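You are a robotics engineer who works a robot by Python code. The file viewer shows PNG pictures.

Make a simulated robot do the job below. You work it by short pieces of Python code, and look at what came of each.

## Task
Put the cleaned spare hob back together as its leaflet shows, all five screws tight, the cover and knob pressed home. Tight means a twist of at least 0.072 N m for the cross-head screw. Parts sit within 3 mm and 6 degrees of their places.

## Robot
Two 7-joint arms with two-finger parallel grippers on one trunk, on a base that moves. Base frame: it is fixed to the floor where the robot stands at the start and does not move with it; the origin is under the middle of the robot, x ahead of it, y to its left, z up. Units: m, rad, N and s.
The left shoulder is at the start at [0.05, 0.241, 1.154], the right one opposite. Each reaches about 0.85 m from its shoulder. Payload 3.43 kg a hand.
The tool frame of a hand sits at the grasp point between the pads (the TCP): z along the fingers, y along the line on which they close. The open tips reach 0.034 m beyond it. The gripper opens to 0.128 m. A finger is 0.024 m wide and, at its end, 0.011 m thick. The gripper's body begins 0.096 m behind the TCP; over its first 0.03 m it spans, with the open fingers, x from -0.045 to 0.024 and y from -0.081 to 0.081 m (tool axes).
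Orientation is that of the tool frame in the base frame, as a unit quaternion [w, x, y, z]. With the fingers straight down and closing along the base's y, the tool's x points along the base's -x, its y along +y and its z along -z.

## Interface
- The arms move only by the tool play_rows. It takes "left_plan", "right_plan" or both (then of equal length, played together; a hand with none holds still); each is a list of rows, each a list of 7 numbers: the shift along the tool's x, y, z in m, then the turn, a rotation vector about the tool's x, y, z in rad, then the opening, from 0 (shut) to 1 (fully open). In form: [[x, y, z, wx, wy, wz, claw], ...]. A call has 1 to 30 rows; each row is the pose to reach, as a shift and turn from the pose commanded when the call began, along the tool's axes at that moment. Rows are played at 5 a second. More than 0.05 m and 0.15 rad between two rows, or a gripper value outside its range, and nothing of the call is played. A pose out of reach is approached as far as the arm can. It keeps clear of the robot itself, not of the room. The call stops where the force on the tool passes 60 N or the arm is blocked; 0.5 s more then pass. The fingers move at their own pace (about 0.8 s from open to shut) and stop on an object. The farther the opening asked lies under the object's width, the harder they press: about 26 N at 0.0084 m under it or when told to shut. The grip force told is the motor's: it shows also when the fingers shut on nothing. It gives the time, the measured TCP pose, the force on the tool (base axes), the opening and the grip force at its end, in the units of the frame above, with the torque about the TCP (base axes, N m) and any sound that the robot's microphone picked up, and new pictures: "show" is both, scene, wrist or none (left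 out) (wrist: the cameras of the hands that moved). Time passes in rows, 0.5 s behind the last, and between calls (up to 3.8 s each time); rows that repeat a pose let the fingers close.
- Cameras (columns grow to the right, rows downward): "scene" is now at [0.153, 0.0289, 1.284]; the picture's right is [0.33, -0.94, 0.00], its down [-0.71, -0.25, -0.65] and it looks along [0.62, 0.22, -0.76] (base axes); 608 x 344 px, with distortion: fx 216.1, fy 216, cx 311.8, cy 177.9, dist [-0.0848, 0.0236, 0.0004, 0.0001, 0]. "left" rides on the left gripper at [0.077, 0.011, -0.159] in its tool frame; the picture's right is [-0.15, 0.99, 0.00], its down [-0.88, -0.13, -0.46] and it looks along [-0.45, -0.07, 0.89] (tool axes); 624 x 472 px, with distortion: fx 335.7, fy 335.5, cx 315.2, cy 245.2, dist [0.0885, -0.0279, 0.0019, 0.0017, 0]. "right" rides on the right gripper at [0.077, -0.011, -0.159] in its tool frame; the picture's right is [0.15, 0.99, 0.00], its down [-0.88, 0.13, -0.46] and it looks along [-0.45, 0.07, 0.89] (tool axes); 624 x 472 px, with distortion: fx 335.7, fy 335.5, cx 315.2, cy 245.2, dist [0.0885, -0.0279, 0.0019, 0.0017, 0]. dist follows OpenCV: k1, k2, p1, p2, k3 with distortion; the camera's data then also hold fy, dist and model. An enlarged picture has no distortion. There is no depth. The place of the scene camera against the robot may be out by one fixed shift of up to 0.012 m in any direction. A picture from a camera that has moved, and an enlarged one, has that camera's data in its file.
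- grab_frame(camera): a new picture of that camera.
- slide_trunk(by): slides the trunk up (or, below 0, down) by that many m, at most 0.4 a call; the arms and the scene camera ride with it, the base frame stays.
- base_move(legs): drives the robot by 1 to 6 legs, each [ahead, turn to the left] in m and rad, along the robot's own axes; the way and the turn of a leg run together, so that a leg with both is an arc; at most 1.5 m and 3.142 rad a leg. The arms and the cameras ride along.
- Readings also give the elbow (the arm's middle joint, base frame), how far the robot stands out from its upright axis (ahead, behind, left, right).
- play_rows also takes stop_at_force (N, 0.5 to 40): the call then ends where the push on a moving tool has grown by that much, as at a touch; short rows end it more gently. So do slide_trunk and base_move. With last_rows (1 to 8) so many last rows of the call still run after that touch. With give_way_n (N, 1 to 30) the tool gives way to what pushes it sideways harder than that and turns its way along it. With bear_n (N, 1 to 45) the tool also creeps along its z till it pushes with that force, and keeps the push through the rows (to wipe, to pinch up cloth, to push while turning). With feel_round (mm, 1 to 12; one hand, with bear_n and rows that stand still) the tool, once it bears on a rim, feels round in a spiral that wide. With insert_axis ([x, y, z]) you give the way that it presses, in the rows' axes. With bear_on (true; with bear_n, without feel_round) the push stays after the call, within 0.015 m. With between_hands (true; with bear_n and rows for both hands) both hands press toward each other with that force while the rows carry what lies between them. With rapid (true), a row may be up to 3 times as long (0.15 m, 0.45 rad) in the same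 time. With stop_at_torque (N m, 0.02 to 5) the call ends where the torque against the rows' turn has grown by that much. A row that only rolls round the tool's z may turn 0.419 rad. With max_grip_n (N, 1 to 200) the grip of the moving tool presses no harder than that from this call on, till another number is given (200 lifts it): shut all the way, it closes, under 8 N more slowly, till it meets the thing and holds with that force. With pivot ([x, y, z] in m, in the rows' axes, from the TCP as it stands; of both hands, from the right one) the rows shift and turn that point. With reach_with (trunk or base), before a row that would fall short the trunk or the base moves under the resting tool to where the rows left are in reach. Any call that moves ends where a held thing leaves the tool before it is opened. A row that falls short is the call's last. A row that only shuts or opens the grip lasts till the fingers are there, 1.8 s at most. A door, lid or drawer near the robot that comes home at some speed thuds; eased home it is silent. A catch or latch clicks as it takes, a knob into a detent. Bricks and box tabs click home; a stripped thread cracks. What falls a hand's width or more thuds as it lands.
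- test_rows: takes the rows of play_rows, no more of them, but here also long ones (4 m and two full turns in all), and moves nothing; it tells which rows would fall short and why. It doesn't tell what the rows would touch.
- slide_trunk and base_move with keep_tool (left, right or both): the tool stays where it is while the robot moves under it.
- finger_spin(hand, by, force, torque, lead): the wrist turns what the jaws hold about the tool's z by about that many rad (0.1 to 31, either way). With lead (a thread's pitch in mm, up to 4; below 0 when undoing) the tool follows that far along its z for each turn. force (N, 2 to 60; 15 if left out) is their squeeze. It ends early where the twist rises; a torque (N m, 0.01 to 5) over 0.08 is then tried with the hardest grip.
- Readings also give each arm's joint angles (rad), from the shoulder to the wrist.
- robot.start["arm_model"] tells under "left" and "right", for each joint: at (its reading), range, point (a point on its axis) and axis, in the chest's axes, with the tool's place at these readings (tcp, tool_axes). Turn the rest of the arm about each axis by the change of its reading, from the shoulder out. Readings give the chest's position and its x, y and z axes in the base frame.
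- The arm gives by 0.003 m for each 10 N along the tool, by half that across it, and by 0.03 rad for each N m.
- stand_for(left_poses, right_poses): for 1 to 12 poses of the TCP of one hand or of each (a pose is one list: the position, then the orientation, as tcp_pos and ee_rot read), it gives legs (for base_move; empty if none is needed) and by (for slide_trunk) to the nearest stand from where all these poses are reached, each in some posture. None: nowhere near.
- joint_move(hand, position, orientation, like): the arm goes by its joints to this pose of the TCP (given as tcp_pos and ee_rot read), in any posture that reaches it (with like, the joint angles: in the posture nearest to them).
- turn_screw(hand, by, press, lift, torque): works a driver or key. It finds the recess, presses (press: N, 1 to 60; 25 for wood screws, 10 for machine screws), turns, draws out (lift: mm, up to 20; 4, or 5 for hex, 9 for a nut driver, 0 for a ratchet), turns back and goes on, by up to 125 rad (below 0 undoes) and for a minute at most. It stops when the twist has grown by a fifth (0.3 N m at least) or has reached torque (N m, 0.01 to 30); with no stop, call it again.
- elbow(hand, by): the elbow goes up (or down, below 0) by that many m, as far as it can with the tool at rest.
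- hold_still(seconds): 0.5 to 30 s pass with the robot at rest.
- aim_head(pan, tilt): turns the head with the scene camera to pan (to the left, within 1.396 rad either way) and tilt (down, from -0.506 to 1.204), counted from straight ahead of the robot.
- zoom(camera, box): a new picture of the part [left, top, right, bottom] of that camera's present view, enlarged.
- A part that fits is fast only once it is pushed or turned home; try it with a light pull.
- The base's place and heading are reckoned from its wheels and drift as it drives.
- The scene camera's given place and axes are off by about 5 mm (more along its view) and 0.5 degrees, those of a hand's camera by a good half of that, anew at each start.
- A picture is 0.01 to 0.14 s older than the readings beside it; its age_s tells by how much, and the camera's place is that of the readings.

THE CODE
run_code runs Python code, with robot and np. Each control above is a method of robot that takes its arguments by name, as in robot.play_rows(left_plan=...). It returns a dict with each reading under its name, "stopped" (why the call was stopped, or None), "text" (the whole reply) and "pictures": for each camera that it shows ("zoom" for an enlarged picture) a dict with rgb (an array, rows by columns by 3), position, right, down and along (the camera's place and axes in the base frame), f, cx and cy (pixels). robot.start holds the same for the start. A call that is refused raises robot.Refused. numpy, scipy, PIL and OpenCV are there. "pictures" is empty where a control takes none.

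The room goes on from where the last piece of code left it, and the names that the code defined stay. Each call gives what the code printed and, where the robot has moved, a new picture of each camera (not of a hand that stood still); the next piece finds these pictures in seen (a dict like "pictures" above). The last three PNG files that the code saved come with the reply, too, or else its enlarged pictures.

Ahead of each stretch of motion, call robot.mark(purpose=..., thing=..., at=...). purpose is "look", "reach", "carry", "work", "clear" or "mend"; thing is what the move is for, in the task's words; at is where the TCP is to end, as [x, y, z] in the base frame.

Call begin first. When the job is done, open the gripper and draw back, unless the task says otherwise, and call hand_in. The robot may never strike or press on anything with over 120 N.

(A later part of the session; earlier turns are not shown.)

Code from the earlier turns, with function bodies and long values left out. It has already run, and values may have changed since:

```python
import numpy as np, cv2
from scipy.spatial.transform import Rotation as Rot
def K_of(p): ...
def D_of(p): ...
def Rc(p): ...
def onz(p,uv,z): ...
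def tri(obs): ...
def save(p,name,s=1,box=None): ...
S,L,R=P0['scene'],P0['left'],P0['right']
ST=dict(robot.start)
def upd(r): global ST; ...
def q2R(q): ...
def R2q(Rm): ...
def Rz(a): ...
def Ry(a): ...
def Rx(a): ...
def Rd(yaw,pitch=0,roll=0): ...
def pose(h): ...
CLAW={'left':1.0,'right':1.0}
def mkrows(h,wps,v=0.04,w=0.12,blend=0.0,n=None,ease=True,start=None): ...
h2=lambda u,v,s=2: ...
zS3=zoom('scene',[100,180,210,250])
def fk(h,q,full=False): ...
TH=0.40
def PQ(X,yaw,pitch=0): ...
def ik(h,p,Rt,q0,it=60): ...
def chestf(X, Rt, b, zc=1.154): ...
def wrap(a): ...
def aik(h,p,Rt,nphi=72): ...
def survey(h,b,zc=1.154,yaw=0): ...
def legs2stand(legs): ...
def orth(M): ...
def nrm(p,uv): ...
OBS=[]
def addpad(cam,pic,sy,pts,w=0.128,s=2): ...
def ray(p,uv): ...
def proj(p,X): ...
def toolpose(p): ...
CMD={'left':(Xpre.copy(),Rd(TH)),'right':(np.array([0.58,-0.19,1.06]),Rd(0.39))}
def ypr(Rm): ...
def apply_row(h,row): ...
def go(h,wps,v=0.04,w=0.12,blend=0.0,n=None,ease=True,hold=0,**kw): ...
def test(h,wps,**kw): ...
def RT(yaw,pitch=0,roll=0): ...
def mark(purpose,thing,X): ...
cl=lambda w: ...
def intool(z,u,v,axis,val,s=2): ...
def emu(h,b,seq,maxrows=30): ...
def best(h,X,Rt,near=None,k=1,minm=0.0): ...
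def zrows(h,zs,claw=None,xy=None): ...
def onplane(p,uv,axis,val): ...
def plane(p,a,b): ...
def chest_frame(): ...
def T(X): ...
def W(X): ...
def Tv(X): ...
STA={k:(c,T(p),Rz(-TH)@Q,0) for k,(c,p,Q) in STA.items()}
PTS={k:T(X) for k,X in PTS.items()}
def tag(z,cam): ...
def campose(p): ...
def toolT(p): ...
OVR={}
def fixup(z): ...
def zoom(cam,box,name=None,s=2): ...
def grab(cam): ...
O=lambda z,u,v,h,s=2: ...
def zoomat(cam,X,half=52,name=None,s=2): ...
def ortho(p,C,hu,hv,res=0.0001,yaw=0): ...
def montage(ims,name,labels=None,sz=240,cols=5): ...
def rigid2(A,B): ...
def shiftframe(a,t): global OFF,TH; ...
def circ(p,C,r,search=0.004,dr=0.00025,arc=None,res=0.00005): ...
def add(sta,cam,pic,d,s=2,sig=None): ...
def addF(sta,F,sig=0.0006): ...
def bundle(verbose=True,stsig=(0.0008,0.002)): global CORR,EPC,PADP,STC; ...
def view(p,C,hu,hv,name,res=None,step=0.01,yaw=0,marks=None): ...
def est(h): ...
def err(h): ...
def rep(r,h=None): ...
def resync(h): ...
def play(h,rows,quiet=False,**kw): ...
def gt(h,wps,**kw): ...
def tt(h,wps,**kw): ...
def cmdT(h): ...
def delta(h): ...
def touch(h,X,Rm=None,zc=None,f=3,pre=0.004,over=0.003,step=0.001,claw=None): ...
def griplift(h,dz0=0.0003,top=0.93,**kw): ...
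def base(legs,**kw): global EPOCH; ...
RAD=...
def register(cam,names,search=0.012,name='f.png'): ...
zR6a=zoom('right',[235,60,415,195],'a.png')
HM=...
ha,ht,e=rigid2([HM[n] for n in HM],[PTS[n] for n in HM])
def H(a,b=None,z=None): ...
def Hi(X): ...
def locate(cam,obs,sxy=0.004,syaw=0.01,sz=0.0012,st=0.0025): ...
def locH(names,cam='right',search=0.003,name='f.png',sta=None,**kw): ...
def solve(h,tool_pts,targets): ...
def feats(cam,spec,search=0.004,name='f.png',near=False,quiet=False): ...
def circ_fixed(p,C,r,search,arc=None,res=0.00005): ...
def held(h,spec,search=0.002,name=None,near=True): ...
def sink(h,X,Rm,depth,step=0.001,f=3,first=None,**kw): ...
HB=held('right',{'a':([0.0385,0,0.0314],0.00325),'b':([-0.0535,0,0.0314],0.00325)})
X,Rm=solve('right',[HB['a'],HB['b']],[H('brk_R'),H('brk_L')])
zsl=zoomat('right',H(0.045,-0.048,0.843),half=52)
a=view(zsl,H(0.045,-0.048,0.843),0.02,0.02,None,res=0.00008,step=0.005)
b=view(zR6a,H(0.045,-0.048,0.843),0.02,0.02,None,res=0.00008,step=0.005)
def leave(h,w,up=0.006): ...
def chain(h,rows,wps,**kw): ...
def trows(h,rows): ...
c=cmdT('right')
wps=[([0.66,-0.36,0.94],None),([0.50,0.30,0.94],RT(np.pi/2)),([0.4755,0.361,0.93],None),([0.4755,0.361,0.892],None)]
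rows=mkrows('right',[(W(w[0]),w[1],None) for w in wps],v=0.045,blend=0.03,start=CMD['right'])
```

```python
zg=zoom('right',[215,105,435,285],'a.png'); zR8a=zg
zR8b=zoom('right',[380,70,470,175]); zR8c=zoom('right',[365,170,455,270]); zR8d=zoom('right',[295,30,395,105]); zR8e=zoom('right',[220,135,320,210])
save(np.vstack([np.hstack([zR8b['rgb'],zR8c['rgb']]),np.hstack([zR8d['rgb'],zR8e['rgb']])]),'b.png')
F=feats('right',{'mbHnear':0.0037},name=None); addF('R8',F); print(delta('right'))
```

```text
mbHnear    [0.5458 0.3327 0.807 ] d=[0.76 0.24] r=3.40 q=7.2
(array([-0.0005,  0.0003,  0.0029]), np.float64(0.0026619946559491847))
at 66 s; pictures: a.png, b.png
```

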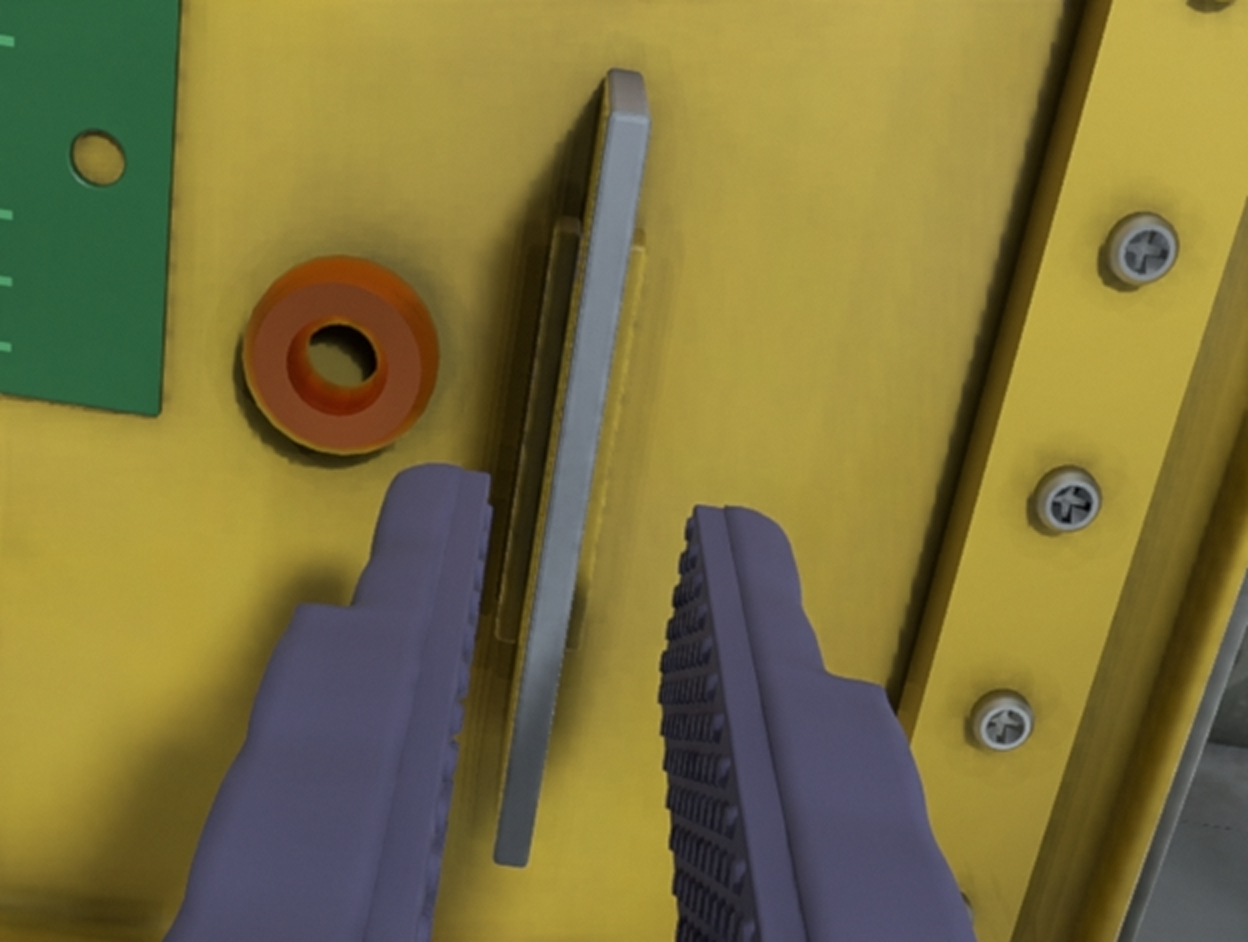

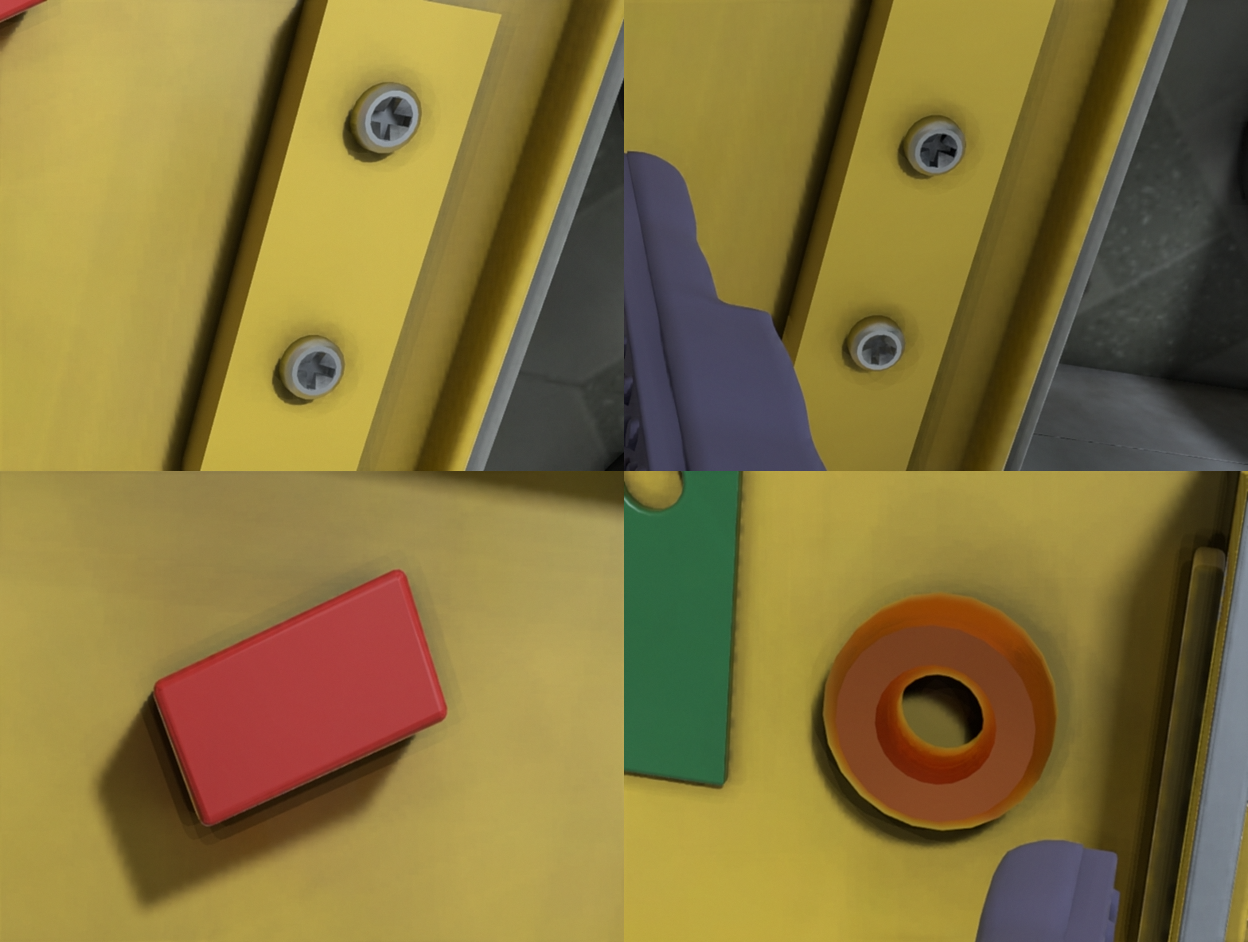

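```python
zg_=0.846
A,B=O(zg,630,117,zg_),O(zg,511,863,zg_); print('grille ends',A,B,np.linalg.norm(A-B),'thick',np.linalg.norm(O(zg,608,125,zg_)-O(zg,649,128,zg_)))
print('tri ends',tri([(zg,h2(630,117)),(zS3,h2(754,202))]),tri([(zg,h2(511,863)),(zS3,h2(370,225))]))
print('bottom end',O(zg,625,70,0.805))
add('R8','right',zR8b,{'sc1':(392,119),'sc2':(316,370)},s=1,sig=1); add('R8','right',zR8c,{'sc3':(313,150),'sc4':(254,348)},s=1,sig=1)
add('S1','scene',zS3,{'sc1':(803,480),'sc2':(662,489),'sc3':(520,497),'sc4':(378,507),'sc5':(234,516)},sig=3)
add('R8','right',zR8d,{'cA1':(153,216),'cA2':(402,98),'cA3':(447,246),'cA4':(206,355)},s=1,sig=2)
add('S1','scene',zS3,{'cA1':(925,224),'cA2':(952,280),'cA3':(900,303),'cA4':(875,245)},sig=4)
for n in ['sc1','sc2','sc3','sc4','cA1','cA2','cA3','cA4']:
    A_=np.zeros((3,3));b_=np.zeros(3)
    for o in OBS:
        if o[1]==n:
            cam,P,Q,_=STA[o[0]]; P,Q=campose({'cam':cam,'P':P,'Q':Q}); d=Q@np.r_[o[2],1]; d/=np.linalg.norm(d); M=np.eye(3)-np.outer(d,d); A_+=M; b_+=M@P
    PTS[n]=np.linalg.solve(A_,b_); print(n,PTS[n])
print('toroid',O(zR8e,311,254,0.817,1),np.linalg.norm(O(zR8e,200,240,0.812,1)-O(zR8e,432,245,0.812,1)))
```

```text
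grille ends [0.4771 0.3107 0.846 ] [0.4772 0.41   0.846 ] 0.09928303061781107 thick 0.004636014679638153
tri ends (array([0.477 , 0.3108, 0.8465]), [0.0001, 0.0001]) (array([0.477 , 0.4105, 0.8459]), [0.0004, 0.0004])
bottom end [0.477  0.3106 0.805 ]
sc1 [0.4066 0.2857 0.8207]
sc2 [0.4067 0.3208 0.8205]
sc3 [0.4069 0.3559 0.8206]
sc4 [0.4069 0.3911 0.8201]
cA1 [0.4855 0.28   0.8203]
cA2 [0.4643 0.2661 0.8219]
cA3 [0.4574 0.2777 0.8224]
cA4 [0.4785 0.2912 0.8212]
toroid [0.5101 0.3529 0.817 ] 0.027208572410893056
at 66 s; pictures: none, as the robot has not moved
```

```python
dl,dy=delta('right'); Xg=np.array([0.477,0.3605,0.872])-dl; Rg=RT(np.pi/2-dy)
rows=mkrows('right',[(W(Xg+[0,0,0.008]),Rg,cl(0.014)),(W(Xg),None,None)],v=0.008,start=CMD['right'],ease=False)
rows+=[rows[-1][:6]+[0.0]]
r=play('right',rows)
a=zoom('right',[215,105,435,285],'a.png',1)
assert 0.002<ST['right_gripper_width']<0.007
mark('carry','vent grille',W(H(0.0451,0,0.896)))
c=cmdT('right'); rows=zrows('right',[c[2]+0.003,c[2]+0.012])
rows=chain('right',rows,[([c[0],c[1],0.965],None),(H(0.03,0.04,0.965),RT(ha+np.pi/2)),(H(0.043,0,0.96),None),(H(0.043,0,0.938),None)],v=0.042,blend=0.03)
assert trows('right',rows)
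r=play('right',rows)
```

```text
right F [1.1 0.2 0.1] M [-0.02 -0.02 -0.01] w 0.004 g 26.1
  t 67.5 | 
  right at [0.4772 0.3603 0.8717] ypr [ 1.566  0.005 -0.002] err mm [-0.2  0.1  2.6] mrad [ 5. -2. -3.] q [ 1.61  0.08 -1.77  1.26  1.67 -1.4   0.21]
25 rows: every row is in reach
right F [-0.4  0.5 -0.2] M [ 0.01 -0.01  0.04] w 0.0042 g 26.2
  t 73.0 | 
  right at [ 0.7172 -0.4071  0.9377] ypr [ 1.632 -0.001  0.   ] err mm [-0.2 -0.5 -0.3] mrad [-1.  0.  2.] q [ 1.79  1.69 -1.64  1.04  1.48 -1.68 -1.68]
at 73 s; pictures: scene, right, a.png
```

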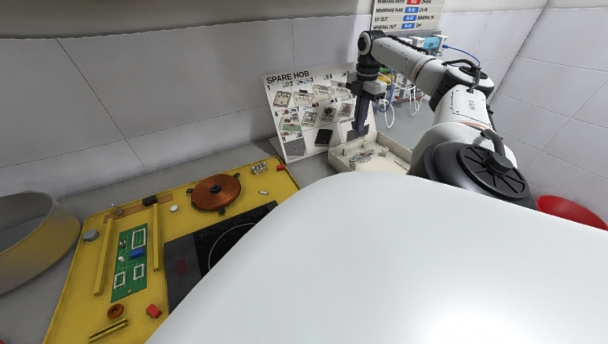

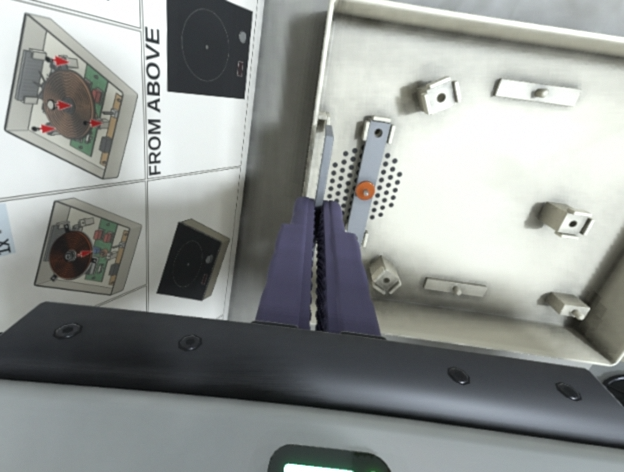

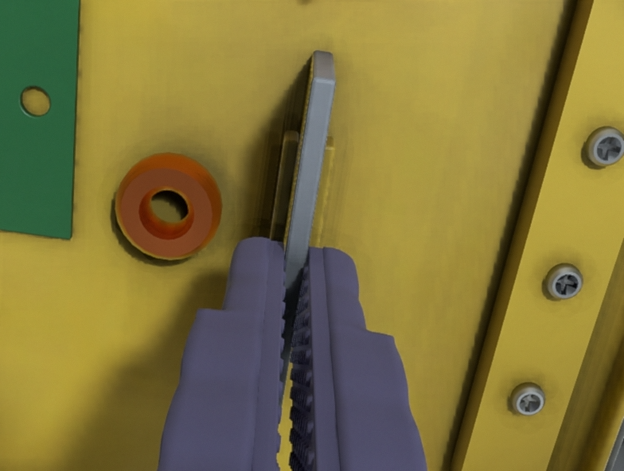

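```python
F=locH(['post_R','post_front','post_L','v_fr','v_fl'],sta='R9',name='f.png')
z=zoom('right',[275,100,380,180],'a.png',1.5)
def intool(z,u,v,axis,val,s=2):
    p,Rm=toolT(z); o,d=ray(z,h2(u,v,s)); o=Rm.T@(o-p); d=Rm.T@d; return o+d*(val-o[axis])/d[axis]
p,Rm=toolT(z); print(p,ypr(Rm),Hi(p))
for X in [(0.05,0,0.0257),(0.05,0,0.067)]: print(X,proj(z,p+Rm@X)*1.5)
```

```text
post_R     [ 0.6456 -0.4873  0.8387] d=[ 0.61 -0.19] r=2.93 q=12.4
  post_front [ 0.509  -0.419   0.8387] d=[ 0.27 -0.12] r=2.90 q=13.2
  post_L     [ 0.6365 -0.3352  0.8387] d=[ 0.36 -0.05] r=2.93 q=7.7
  v_fr       [ 0.6479 -0.4248  0.8112] d=[ 0.54 -0.07] r=2.27 q=14.8
  v_fl       [ 0.6462 -0.3968  0.8112] d=[ 0.45 -0.03] r=2.28 q=14.4
  located: shift [-0.75  0.14 -0.22 -0.27 -0.4  -0.88] res [ 0.1  0.2 -0.  -0.3 -0.3  0.2  0.2 -0.1 -0.1 -0.1]
[ 0.7166 -0.4082  0.9375] [ 1.6302 -0.0005  0.0008] [ 0.0421 -0.0015  0.9375]
(0.05, 0, 0.0257) [487.7605 316.9267]
(0.05, 0, 0.067) [470.2402 221.4769]
at 73 s; pictures: f.png, a.png
```

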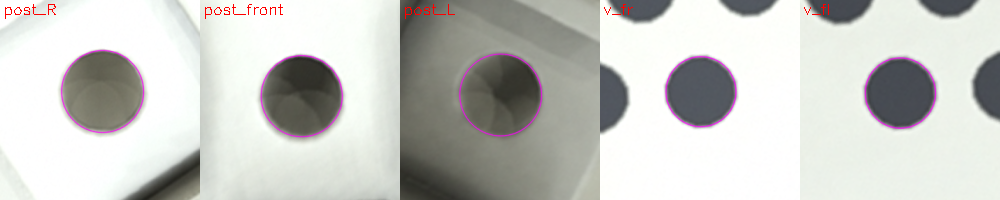

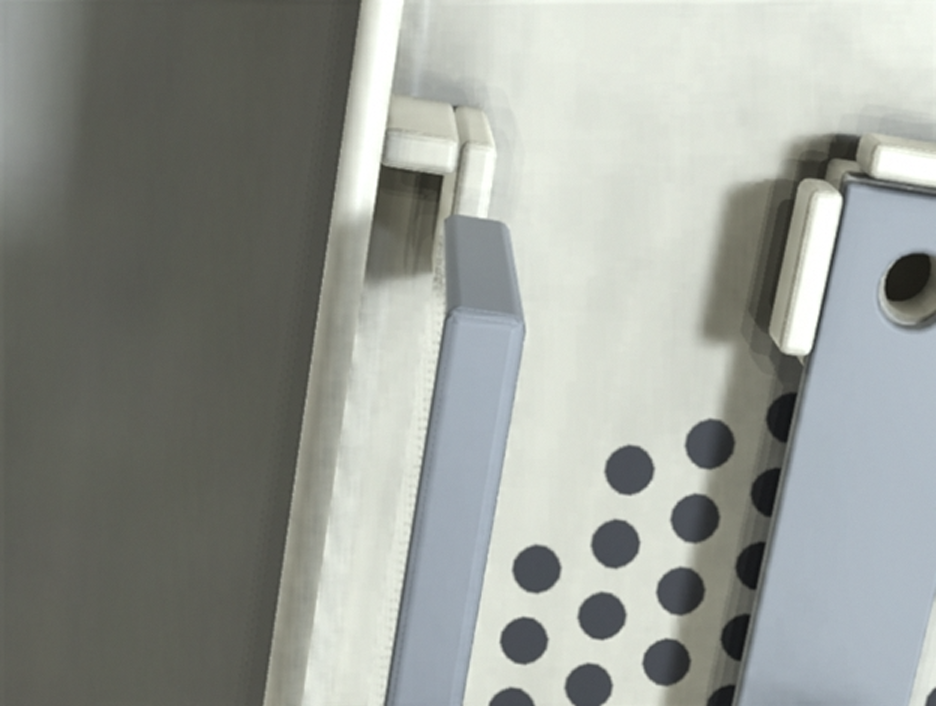

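```python
for n,uv,zz in [('stop/wall',(383,166),0.843),('stop/lip',(455,173),0.843),('lip in',(459,200),0.843),('lip out',(491,200),0.843),('rim in',(381,160),0.861),('rim in2',(306,690),0.861),('rim out',(344,140),0.861),('rim out2',(267,690),0.861)]:
    print(n,Hi(O(z,*uv,zz,1.5))*1000)
GB=[np.array([0.0502,0.0004,0.067]),np.array([-0.0498,0.0004,0.067])]
X,Rm=solve('right',GB,[H(0.0447,-0.05,0.843),H(0.0447,0.05,0.843)])
dl,_=delta('right')
r=gt('right',[([X[0]-0.0012,X[1],0.931],Rm),([X[0]-0.0005,X[1],0.922],None),([X[0],X[1],0.914-dl[2]],None)],v=0.007)
F=locH(['post_R','post_front','v_fr'],name=None)
X,Rm=solve('right',GB,[H(0.0451,-0.05,0.843),H(0.0451,0.05,0.843)])
z=zoom('right',[275,100,380,180],'a.png',1.5)
```

```text
stop/wall [ 48.3913 -51.2411 843.    ]
stop/lip [ 42.6155 -51.5789 843.    ]
lip in [ 41.9649 -49.6069 843.    ]
lip out [ 39.4244 -49.9906 843.    ]
rim in [ 48.9179 -53.6608 861.    ]
rim in2 [ 48.7886 -13.133  861.    ]
rim out [ 51.8378 -54.631  861.    ]
rim out2 [ 51.8846 -12.6621 861.    ]
  move mm [2.96 1.93 0.  ] turn mrad -1.1 res [[-0.0, 0.0], [0.0, -0.0]] gap mm [np.float64(27.6), np.float64(27.5)]
right F [ 1.1  0.2 -0.9] M [ 0.01 -0.02  0.  ] w 0.0042 g 25.6
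  t 74.5 | 
  right at [ 0.7212 -0.4054  0.9149] ypr [1.632 0.001 0.   ] err mm [ 0.8 -0.7  0.5] mrad [1. 0. 4.] q [ 1.75  1.68 -1.7   1.03  1.53 -1.6  -1.68]
  post_R     [ 0.6463 -0.4871  0.8387] d=[1.34 0.01] r=2.93 q=12.7
  post_front [ 0.5099 -0.419   0.8387] d=[ 1.15 -0.15] r=2.89 q=13.0
  v_fr       [ 0.6485 -0.4247  0.8112] d=[1.19 0.08] r=2.25 q=15.0
  located: shift [-1.35 -0.12 -0.08 -0.2  -0.02 -1.52] res [ 0.1  0.1  0.  -0.  -0.1 -0.1]
  move mm [-0.08 -0.28  0.  ] turn mrad -1.2 res [[-0.0, 0.0], [0.0, -0.0]] gap mm [np.float64(4.4), np.float64(4.5)]
at 74 s; pictures: scene, right, a.png
```

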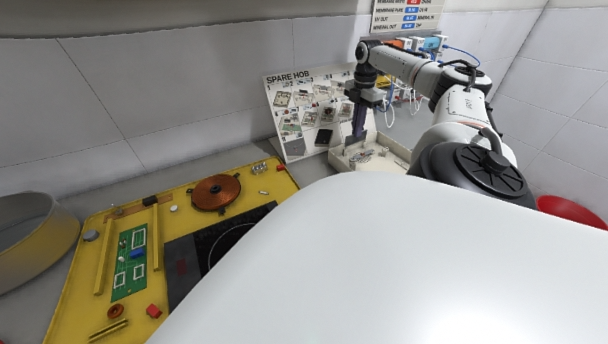

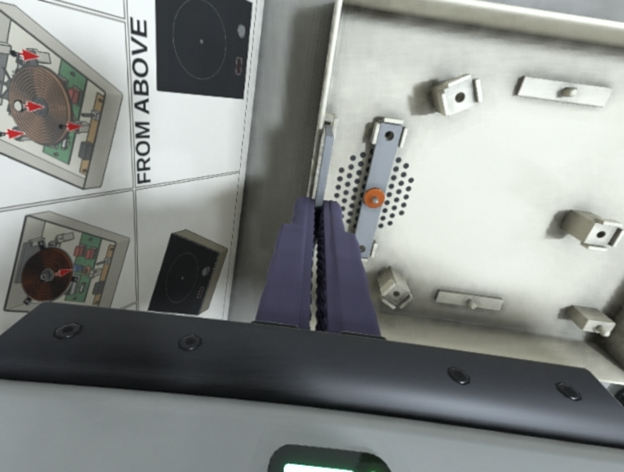

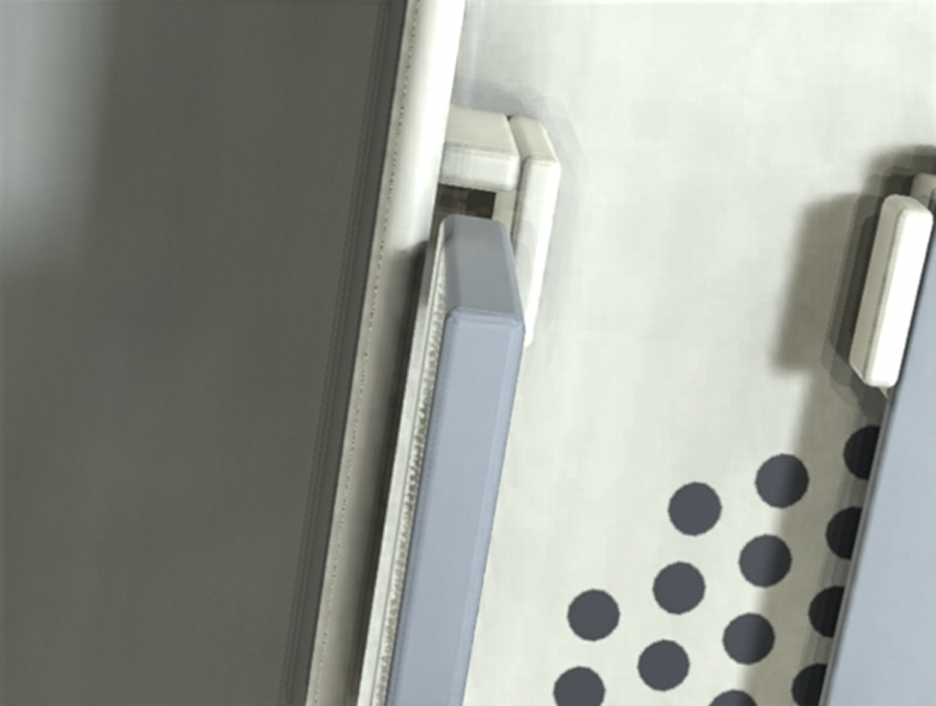

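```python
r=sink('right',X+[0.0002,0,0],Rm,0.021,first=[0.0015,0.003,0.0045,0.006,0.008,0.011,0.014,0.016,0.0175])
z=zoom('right',[275,100,380,180],'a.png',1)
```

```text
right F [ 0.8 -0.   1.1] M [-0.    0.02  0.01] w 0.0042 g 26.3
  t 77.2 | 
  right at [ 0.7203 -0.4058  0.894 ] ypr [ 1.631  0.001 -0.001] err mm [-0.2 -0.8  0.1] mrad [ 1. -1.  4.] q [ 1.71  1.68 -1.75  1.03  1.58 -1.53 -1.68]
  sank to 0.8940
at 77 s; pictures: scene, right, a.png
```

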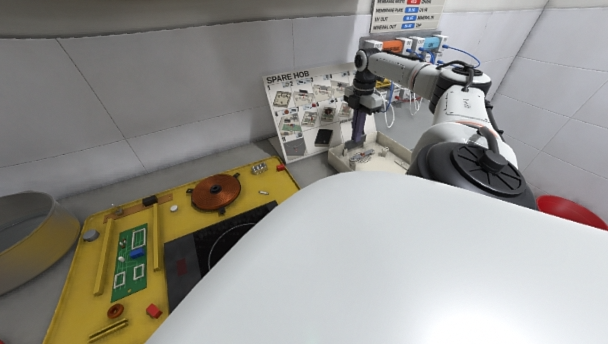

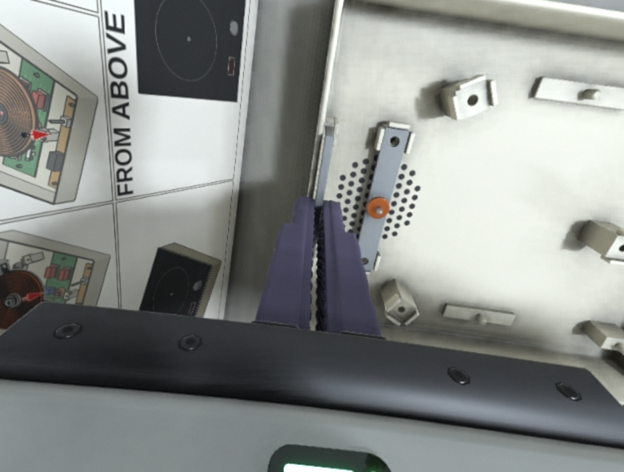

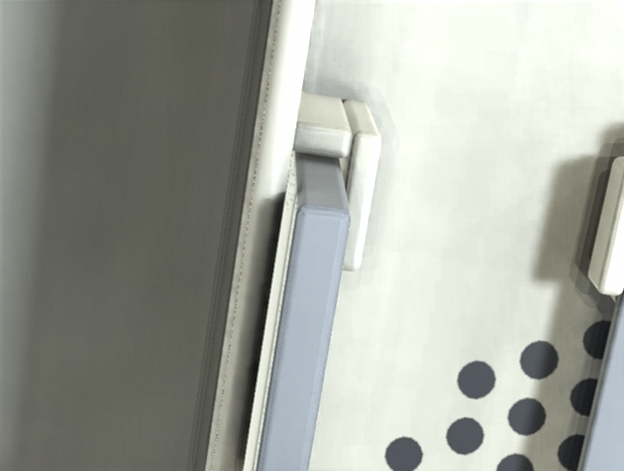

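```python
c=cmdT('right'); mark('clear','vent grille',W(c+[0,0,0.025]))
rows=zrows('right',[c[2]+0.001])+zrows('right',[c[2]+0.001],claw=cl(0.016))+zrows('right',[c[2]+0.008,c[2]+0.028],claw=cl(0.016))
r=play('right',rows)
F=locH(['post_R','post_front','v_fr'],name=None)
z=zoom('right',[255,100,400,290],'a.png',1.5); zs_=zoom('scene',[325,125,400,175],'b.png',1)
```

```text
right F [-0.2  0.5  0.1] M [-0.02 -0.    0.03] w 0.0158 g 0.0
  t 78.6 | 
  right at [ 0.721  -0.4058  0.9228] ypr [ 1.622  0.002 -0.002] err mm [ 0.5 -0.8  0.8] mrad [ 2. -2. -5.] q [ 1.74  1.68 -1.66  1.03  1.52 -1.62 -1.67]
  post_R     [ 0.6457 -0.4871  0.8387] d=[0.74 0.06] r=2.93 q=12.7
  post_front [ 0.5087 -0.4189  0.8387] d=[-0.12 -0.02] r=2.90 q=13.2
  v_fr       [ 0.6478 -0.4243  0.8112] d=[0.47 0.45] r=2.28 q=14.9
  located: shift [-1.12 -0.24 -0.83 -0.68 -0.5  -3.1 ] res [ 0.1  0.4 -0.  -0.1 -0.1 -0.5]
at 79 s; pictures: scene, right, a.png, b.png
```

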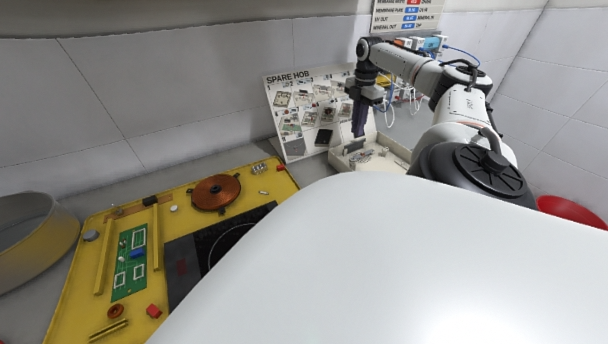

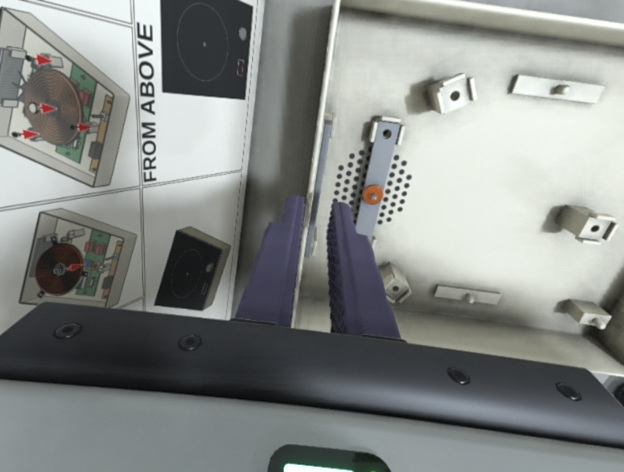

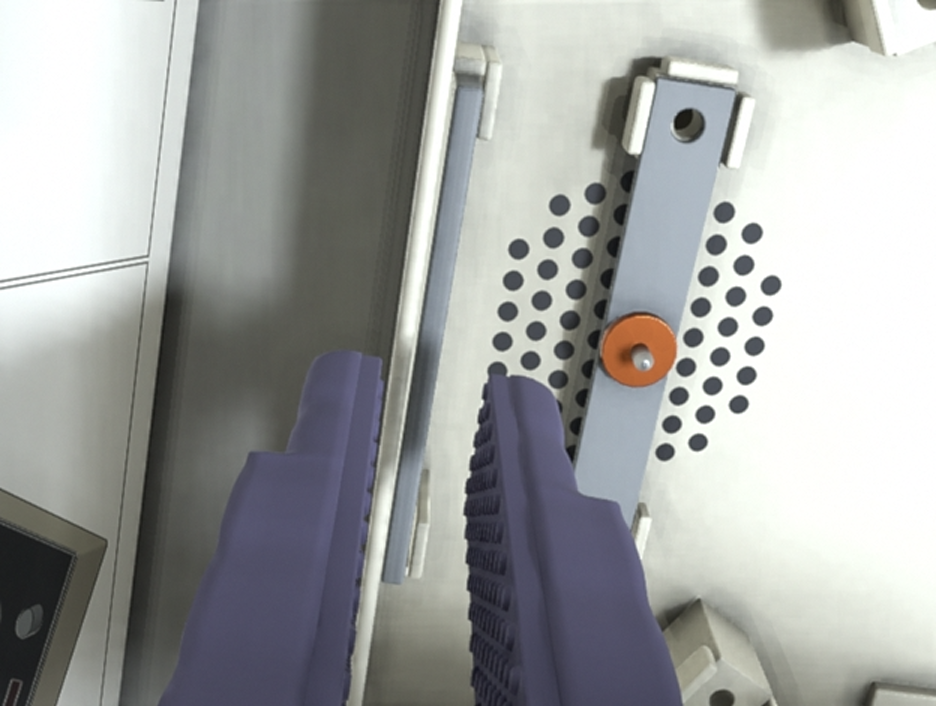

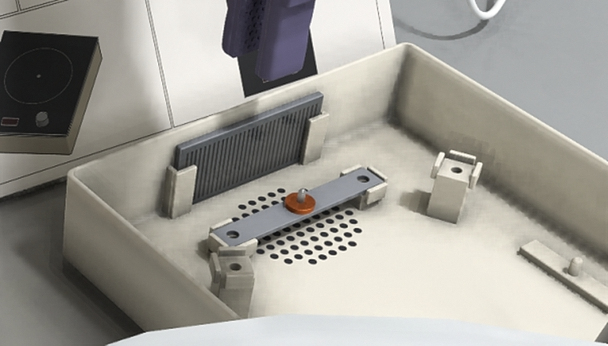

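```python
print('head dia',np.linalg.norm(O(zR8b,354,120,0.818,1)-O(zR8b,421,117,0.818,1)),'top dia',np.linalg.norm(O(zR8b,365,121,0.8205,1)-O(zR8b,419,117,0.8205,1)))
def travel(h,X,Rm,zt=0.935,w=None,v=0.045,pre=None,via=None,blend=0.03):
    c=cmdT(h) if pre is None else T(CMD[h][0]+CMD[h][1]@np.array(pre[-1][:3])); X=np.array(X,float); d=X-c; d[2]=0; n=np.linalg.norm(d); e=d/n*min(0.02,n/4)
    wps=[]
    if c[2]<zt-0.004: wps.append(([c[0]+e[0],c[1]+e[1],zt],None))
    if via is not None: wps+=via
    wps+=[([X[0]-e[0],X[1]-e[1],max(zt,X[2])],Rm,w),(X,None)] if X[2]>zt-0.015 else [([X[0],X[1],zt],Rm,w),(X,None)]
    rows=chain(h,pre,wps,v=v,blend=blend) if pre else mkrows(h,[(W(x[0]),x[1],None if len(x)<3 or x[2] is None else cl(x[2])) for x in wps],v=v,blend=blend,start=CMD[h])
    assert trows(h,rows); return play(h,rows)
sc=PTS['sc1']; mark('reach','screw',W([sc[0],sc[1],0.851]))
r=travel('right',[sc[0],sc[1],0.861],RT(np.pi/2),zt=0.925)
z=zoomat('right',sc,half=52,name='a.png',s=1.5)
```

```text
head dia 0.009351877960895068 top dia 0.00743506622202611
20 rows: every row is in reach
right F [ 0.8  0.6 -0.1] M [ 0.05  0.01 -0.01] w 0.0158 g 0.1
  t 83.2 | 
  right at [0.4063 0.2864 0.8644] ypr [ 1.574  0.005 -0.002] err mm [-0.3  0.7  3.4] mrad [ 5. -2.  3.] q [ 1.57  0.24 -1.73  1.75  1.54 -1.41  0.54]
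at 83 s; pictures: scene, right, a.png
```

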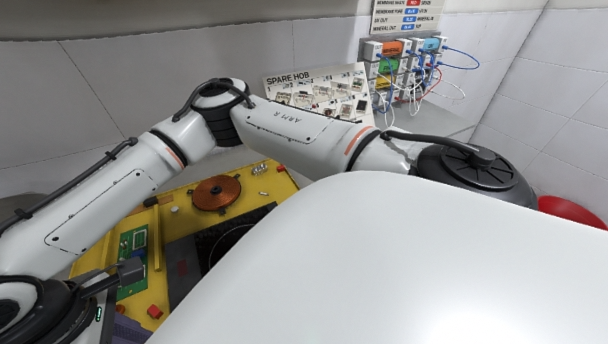

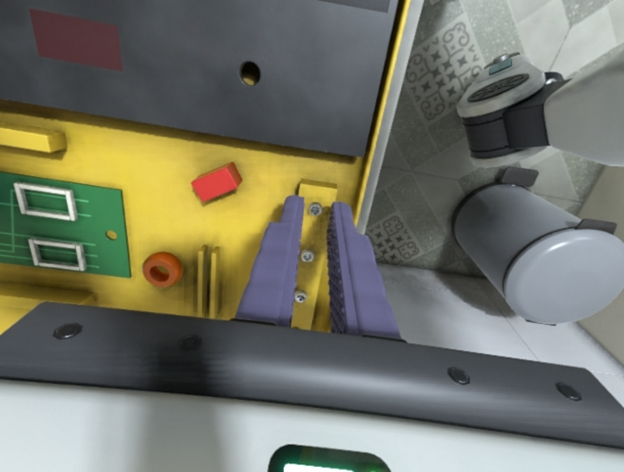

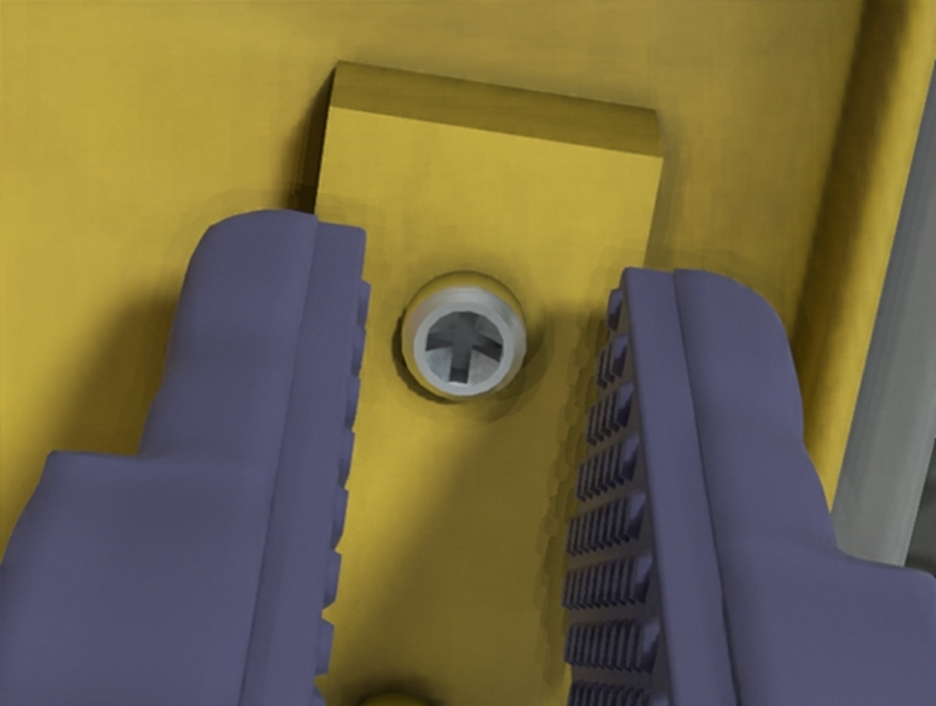

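```python
def retilt(h,rv):
    CMD[h]=(est(h)[0],Rot.from_rotvec(Rz(TH)@np.array(rv)).as_matrix()@CMD[h][1])
retilt('right',[0.0035,-0.001,0])
F=feats('right',{'sc1':0.0029,'sc2':0.0029,'sc3':0.0029},search=0.003,name='f.png'); addF('R10',F)
dl,dy=delta('right'); Xs=F['sc1'][2]; print(dl)
r=touch('right',[Xs[0]-dl[0],Xs[1]-dl[1],0.8505-dl[2]],RT(np.pi/2-dy),pre=0.003)
F=feats('right',{'sc1':0.0029},search=0.003,name='g.png'); p,Rm=toolT(F['sc1'][0]); print('in tool',Rm.T@(F['sc1'][2]-p)*1000)
```

```text
sc1        [0.4069 0.2853 0.8207] d=[ 0.39 -0.38] r=2.83 q=8.3
  sc2        [0.407  0.3207 0.8205] d=[ 0.29 -0.06] r=2.88 q=10.2
  sc3        [0.407  0.356  0.8206] d=[0.1  0.06] r=2.87 q=12.5
[-0.     -0.0009  0.0009]
right F [ 0.  -0.4  0.5] M [ 0.01 -0.01  0.  ] w 0.0158 g 0.0
  t 85.2 | stopped in row 8 (right hand): the force on the tool changed by as much as was asked; the commanded pose now lies on the row's line, as far along as the tool got
  right at [0.4081 0.286  0.8495] ypr [ 1.565 -0.005  0.001] err mm [ 1.2 -0.2  0. ] mrad [-5.  1. -0.] q [ 1.54  0.24 -1.75  1.74  1.52 -1.4   0.54]
  sc1        [0.4072 0.2841 0.8207] d=[ 0.67 -1.6 ] r=2.83 q=9.6
in tool [ 0.3497  0.6603 29.3367]
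at 85 s; pictures: scene, right, f.png, g.png
```

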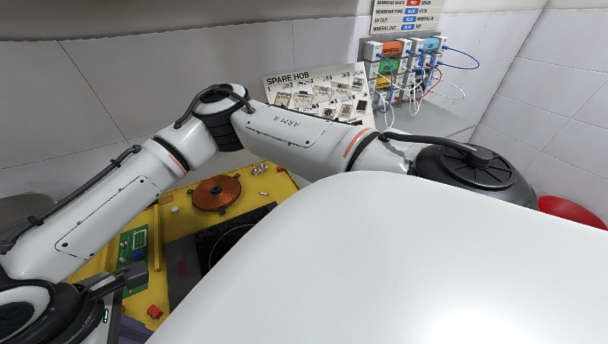

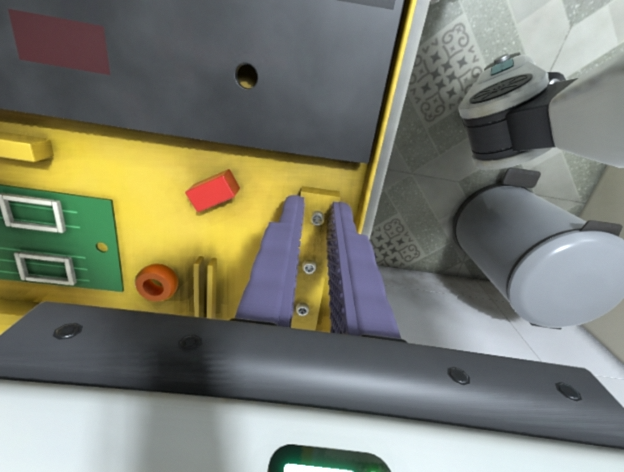

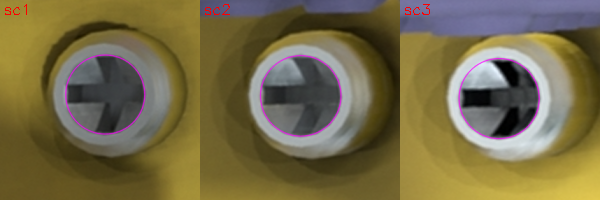

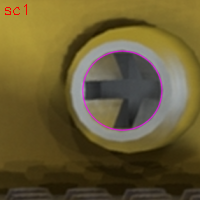

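```python
def nudge_grip(h,dx,dy,dz=0.0003,top=0.88,**kw):
    "small shift in the tool's axes, shut, and lift"
    p,Rm=CMD[h]; xy=p+Rm@[dx,dy,0]; z0=cmdT(h)[2]+dz; zs=[z0+0.002,z0+0.007]
    while zs[-1]<top-1e-6: zs.append(min(top,zs[-1]+min(0.04,2*(zs[-1]-zs[-2]))))
    return play(h,zrows(h,[z0],xy=xy)+zrows(h,[z0],claw=0.0,xy=xy)+zrows(h,zs,claw=0.0,xy=xy),**kw)
mark('carry','screw',W(H(0,-0.046,0.862)))
r=nudge_grip('right',0.0003,0.0006,top=0.885)
HS=held('right',{'s':([0,0,0.0293],0.00285)},near=False,name='g.png')
z=zoom('right',[265,175,365,255],'a.png',1)
```

```text
right F [-0.2 -0.2 -0.1] M [-0.01  0.   -0.01] w 0.008 g 25.6
  t 87.1 | 
  right at [0.4076 0.2855 0.8864] ypr [ 1.565 -0.004  0.002] err mm [ 1.3 -0.5  1.4] mrad [-4.  2. -1.] q [ 1.6   0.25 -1.69  1.75  1.58 -1.46  0.54]
{'s': [0.3, -0.06, 29.3]}
at 87 s; pictures: scene, right, g.png, a.png
```

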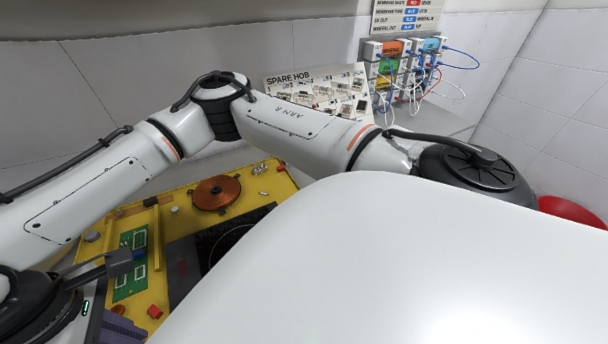

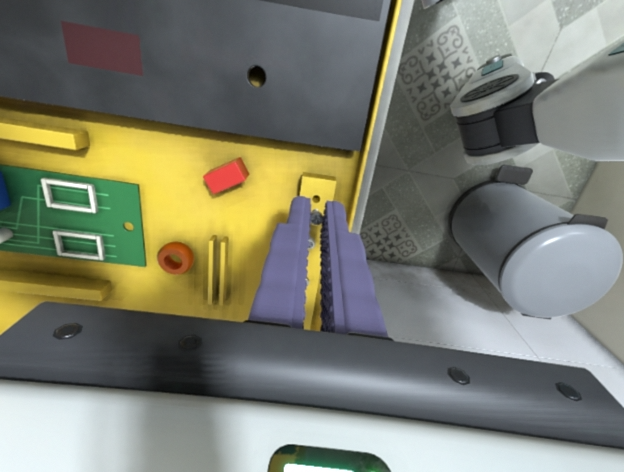

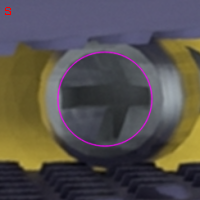

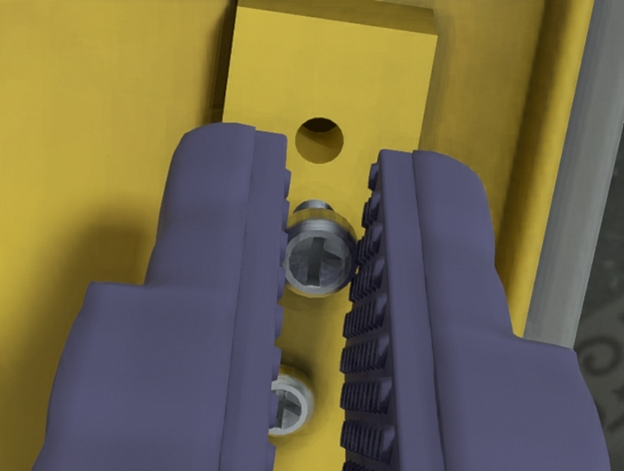

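```python
print('tip',intool(z,314,200,0,0.0003+0.0023,1)*1000,'shank dia',(intool(z,335,210,2,0.043,1)-intool(z,293,207,2,0.043,1))*1000)
X=H(0,-0.046,0.873); 
r=travel('right',X,RT(ha+np.pi/2),zt=0.925)
F=locH(['post_R','post_front','v_br','v_fr'],name=None)
HS=held('right',{'s':([0,0,0.0293],0.00285)},near=False)
z=zoom('right',[265,175,365,255]); zs_=zoomat('scene',H(0,-0.046,0.83),half=25)
save(z,'a.png'); save(zs_,'b.png')
p,Rm=toolT(z); print('head over',Hi(p+Rm@HS['s'])*1000,'tip',Hi(p+Rm@(HS['s']+[0,0,0.015]))*1000)
```

```text
tip [ 2.6    -0.7206 40.8419] shank dia [0.345  4.5989 0.    ]
20 rows: every row is in reach
right F [ 0.1  0.8 -0.2] M [-0.01  0.05 -0.02] w 0.008 g 26.2
  t 91.5 | 
  right at [ 0.6763 -0.4565  0.8736] ypr [ 1.63   0.001 -0.001] err mm [-0.9 -1.4  0.6] mrad [ 1. -1.  1.] q [ 1.67  1.82 -1.77  1.06  1.6  -1.47 -1.79]
  post_R     [ 0.6452 -0.4874  0.8387] d=[ 0.21 -0.29] r=2.93 q=11.9
  post_front [ 0.5091 -0.4192  0.8387] d=[ 0.33 -0.36] r=2.88 q=13.1
  v_br       [ 0.7032 -0.4219  0.8112] d=[-0.1  -0.35] r=2.17 q=6.2
  v_fr       [ 0.6507 -0.4213  0.8112] d=[3.34 3.49] r=1.43 q=2.1
  located: shift [-0.15  0.35  0.21 -1.26  0.36 -0.34] res [ -0.4   0.7  -0.2   0.5  -1.6   0.8  19.4 -12.7]
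{'s': [-1.02, -0.37, 29.3]}
head over [ -0.9166 -47.0874 844.4391] tip [ -0.9436 -47.0863 829.4392]
at 91 s; pictures: scene, right, a.png, b.png
```

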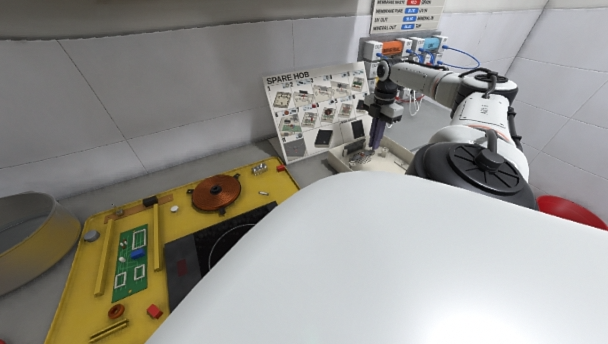

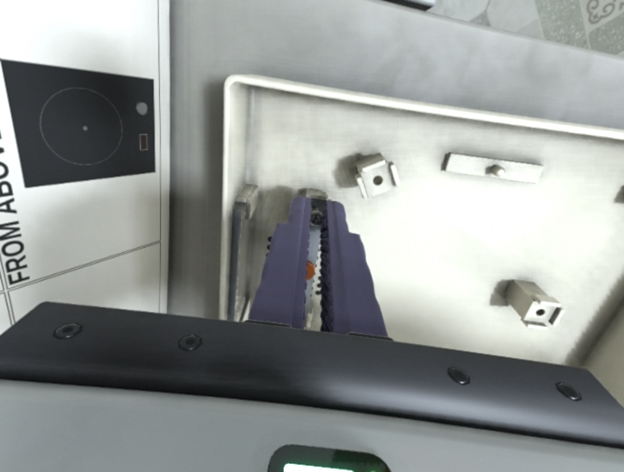

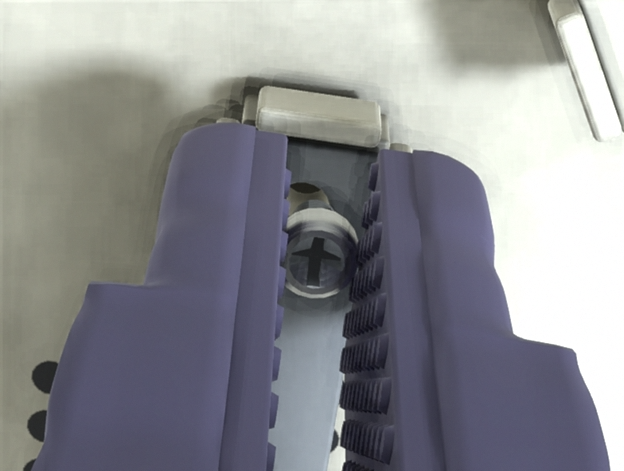

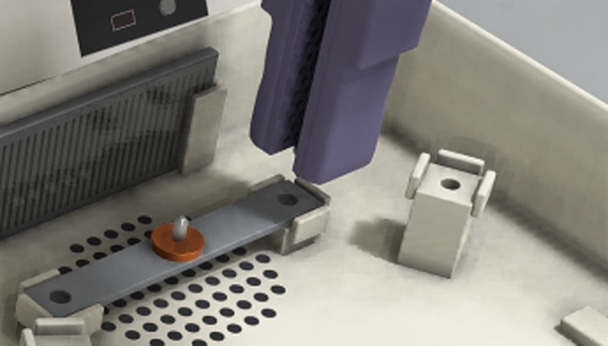

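```python
for n,X in {'v_b2r':(0.021,-0.0245,0.8112),'v_b2l':(0.021,0.0245,0.8112),'v_f2r':(-0.021,-0.0245,0.8112),'v_f2l':(-0.021,0.0245,0.8112)}.items(): HM[n]=X; RAD[n]=0.00228
for n in ['v_fl','v_fr','v_bl','v_br']: RAD[n]=0.00228
def locH(names,cam='right',search=0.003,name=None,sta=None,**kw):
    OVR.pop(cam,None); F={};ims=[]; f0=grab(cam)
    for n in names:
        u,v=proj(f0,H(n))
        if not(8<u<616 and 8<v<335): continue
        z=zoomat(cam,H(n)); X,rr,q,im=circ(z,H(n),RAD[n],search); ok=q>5.5 and abs(rr-RAD[n])<0.00017; ims.append(im)
        print('  %s d=%s r=%.2f q=%.0f%s'%(n,((X-H(n))[:2]*1000).round(2),rr*1000,q,'' if ok else ' DROP'),end=';')
        if ok: F[n]=(z,proj(z,X),X)
    print()
    if name: montage(ims,name,sz=150,cols=8)
    if sta: addF(sta,{n:F[n] for n in F if n in PTS})
    locate(cam,[(F[n][0],F[n][1],H(n)) for n in F],**kw); return F
F=locH(['post_R','post_front','v_br','v_bl'],name='f.png')
TIP=np.array([0.0003,-0.0001,0.0425])
X,Rm=solve('right',[TIP],[H(0,-0.046,0.8229)])
Fh=feats('right',{'hole':(H(0,-0.046,0.8229),0.00325)},search=0.002,near=True,name='g.png')
```

```text
post_R d=[ 0.26 -0.28] r=2.92 q=12;  post_front d=[ 0.26 -0.34] r=2.88 q=13;  v_br d=[-0.12 -0.32] r=2.19 q=7;  v_bl d=[ 1.67 -1.66] r=2.04 q=2 DROP;
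  located: shift [-0.32  0.13  0.47 -0.16 -1.   -0.79] res [ 0.4  0.3  0.  -0.3 -0.5 -0.1]
  move mm [0.92 2.47 0.  ] turn mrad 0.0 res [[0.0, 0.0]] gap mm [np.float64(8.7)]
  hole       [ 0.6774 -0.4545  0.8229] d=[0.24 0.54] r=3.25 q=6.2
at 91 s; pictures: f.png, g.png
```

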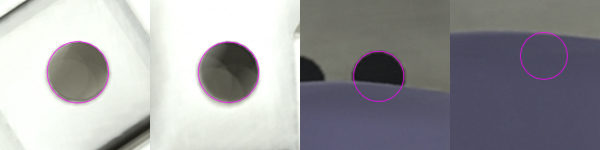

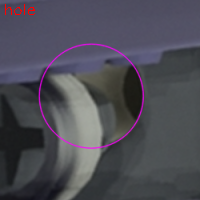

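```python
r=sink('right',X,Rm,0.018,first=[0.002,0.0045,0.0065],f=2.5)
F=locH(['post_R','post_front','v_br'])
X,Rm=solve('right',[TIP],[H(0,-0.046,0.8229)])
z=zoom('right',[265,175,365,255]); zs_=zoomat('scene',H(0,-0.046,0.83),half=25); save(np.hstack([z['rgb'][:346],zs_['rgb']]),'a.png')
```

```text
right F [-0.4 -0.8  0.7] M [-0.03  0.   -0.01] w 0.008 g 26.0
  t 94.2 | stopped in row 11 (right hand): the force on the tool changed by as much as was asked; the commanded pose now lies on the row's line, as far along as the tool got
  right at [ 0.6785 -0.4534  0.86  ] ypr [1.628 0.001 0.001] err mm [ 0.4 -0.8  0. ] mrad [ 1.  1. -1.] q [ 1.66  1.81 -1.82  1.05  1.64 -1.42 -1.78]
  sank to 0.8600
  post_R d=[1.16 0.8 ] r=2.93 q=12;  post_front d=[1.15 0.53] r=2.87 q=14;  v_br d=[0.83 0.79] r=2.23 q=6;
  located: shift [-1.21 -0.96  0.37 -0.08 -0.59 -1.73] res [ 0.3  0.1 -0.  -0.1 -0.3  0. ]
  move mm [ 0.07 -0.09  0.  ] turn mrad 0.0 res [[0.0, 0.0]] gap mm [np.float64(-5.2)]
at 94 s; pictures: scene, right, a.png
```

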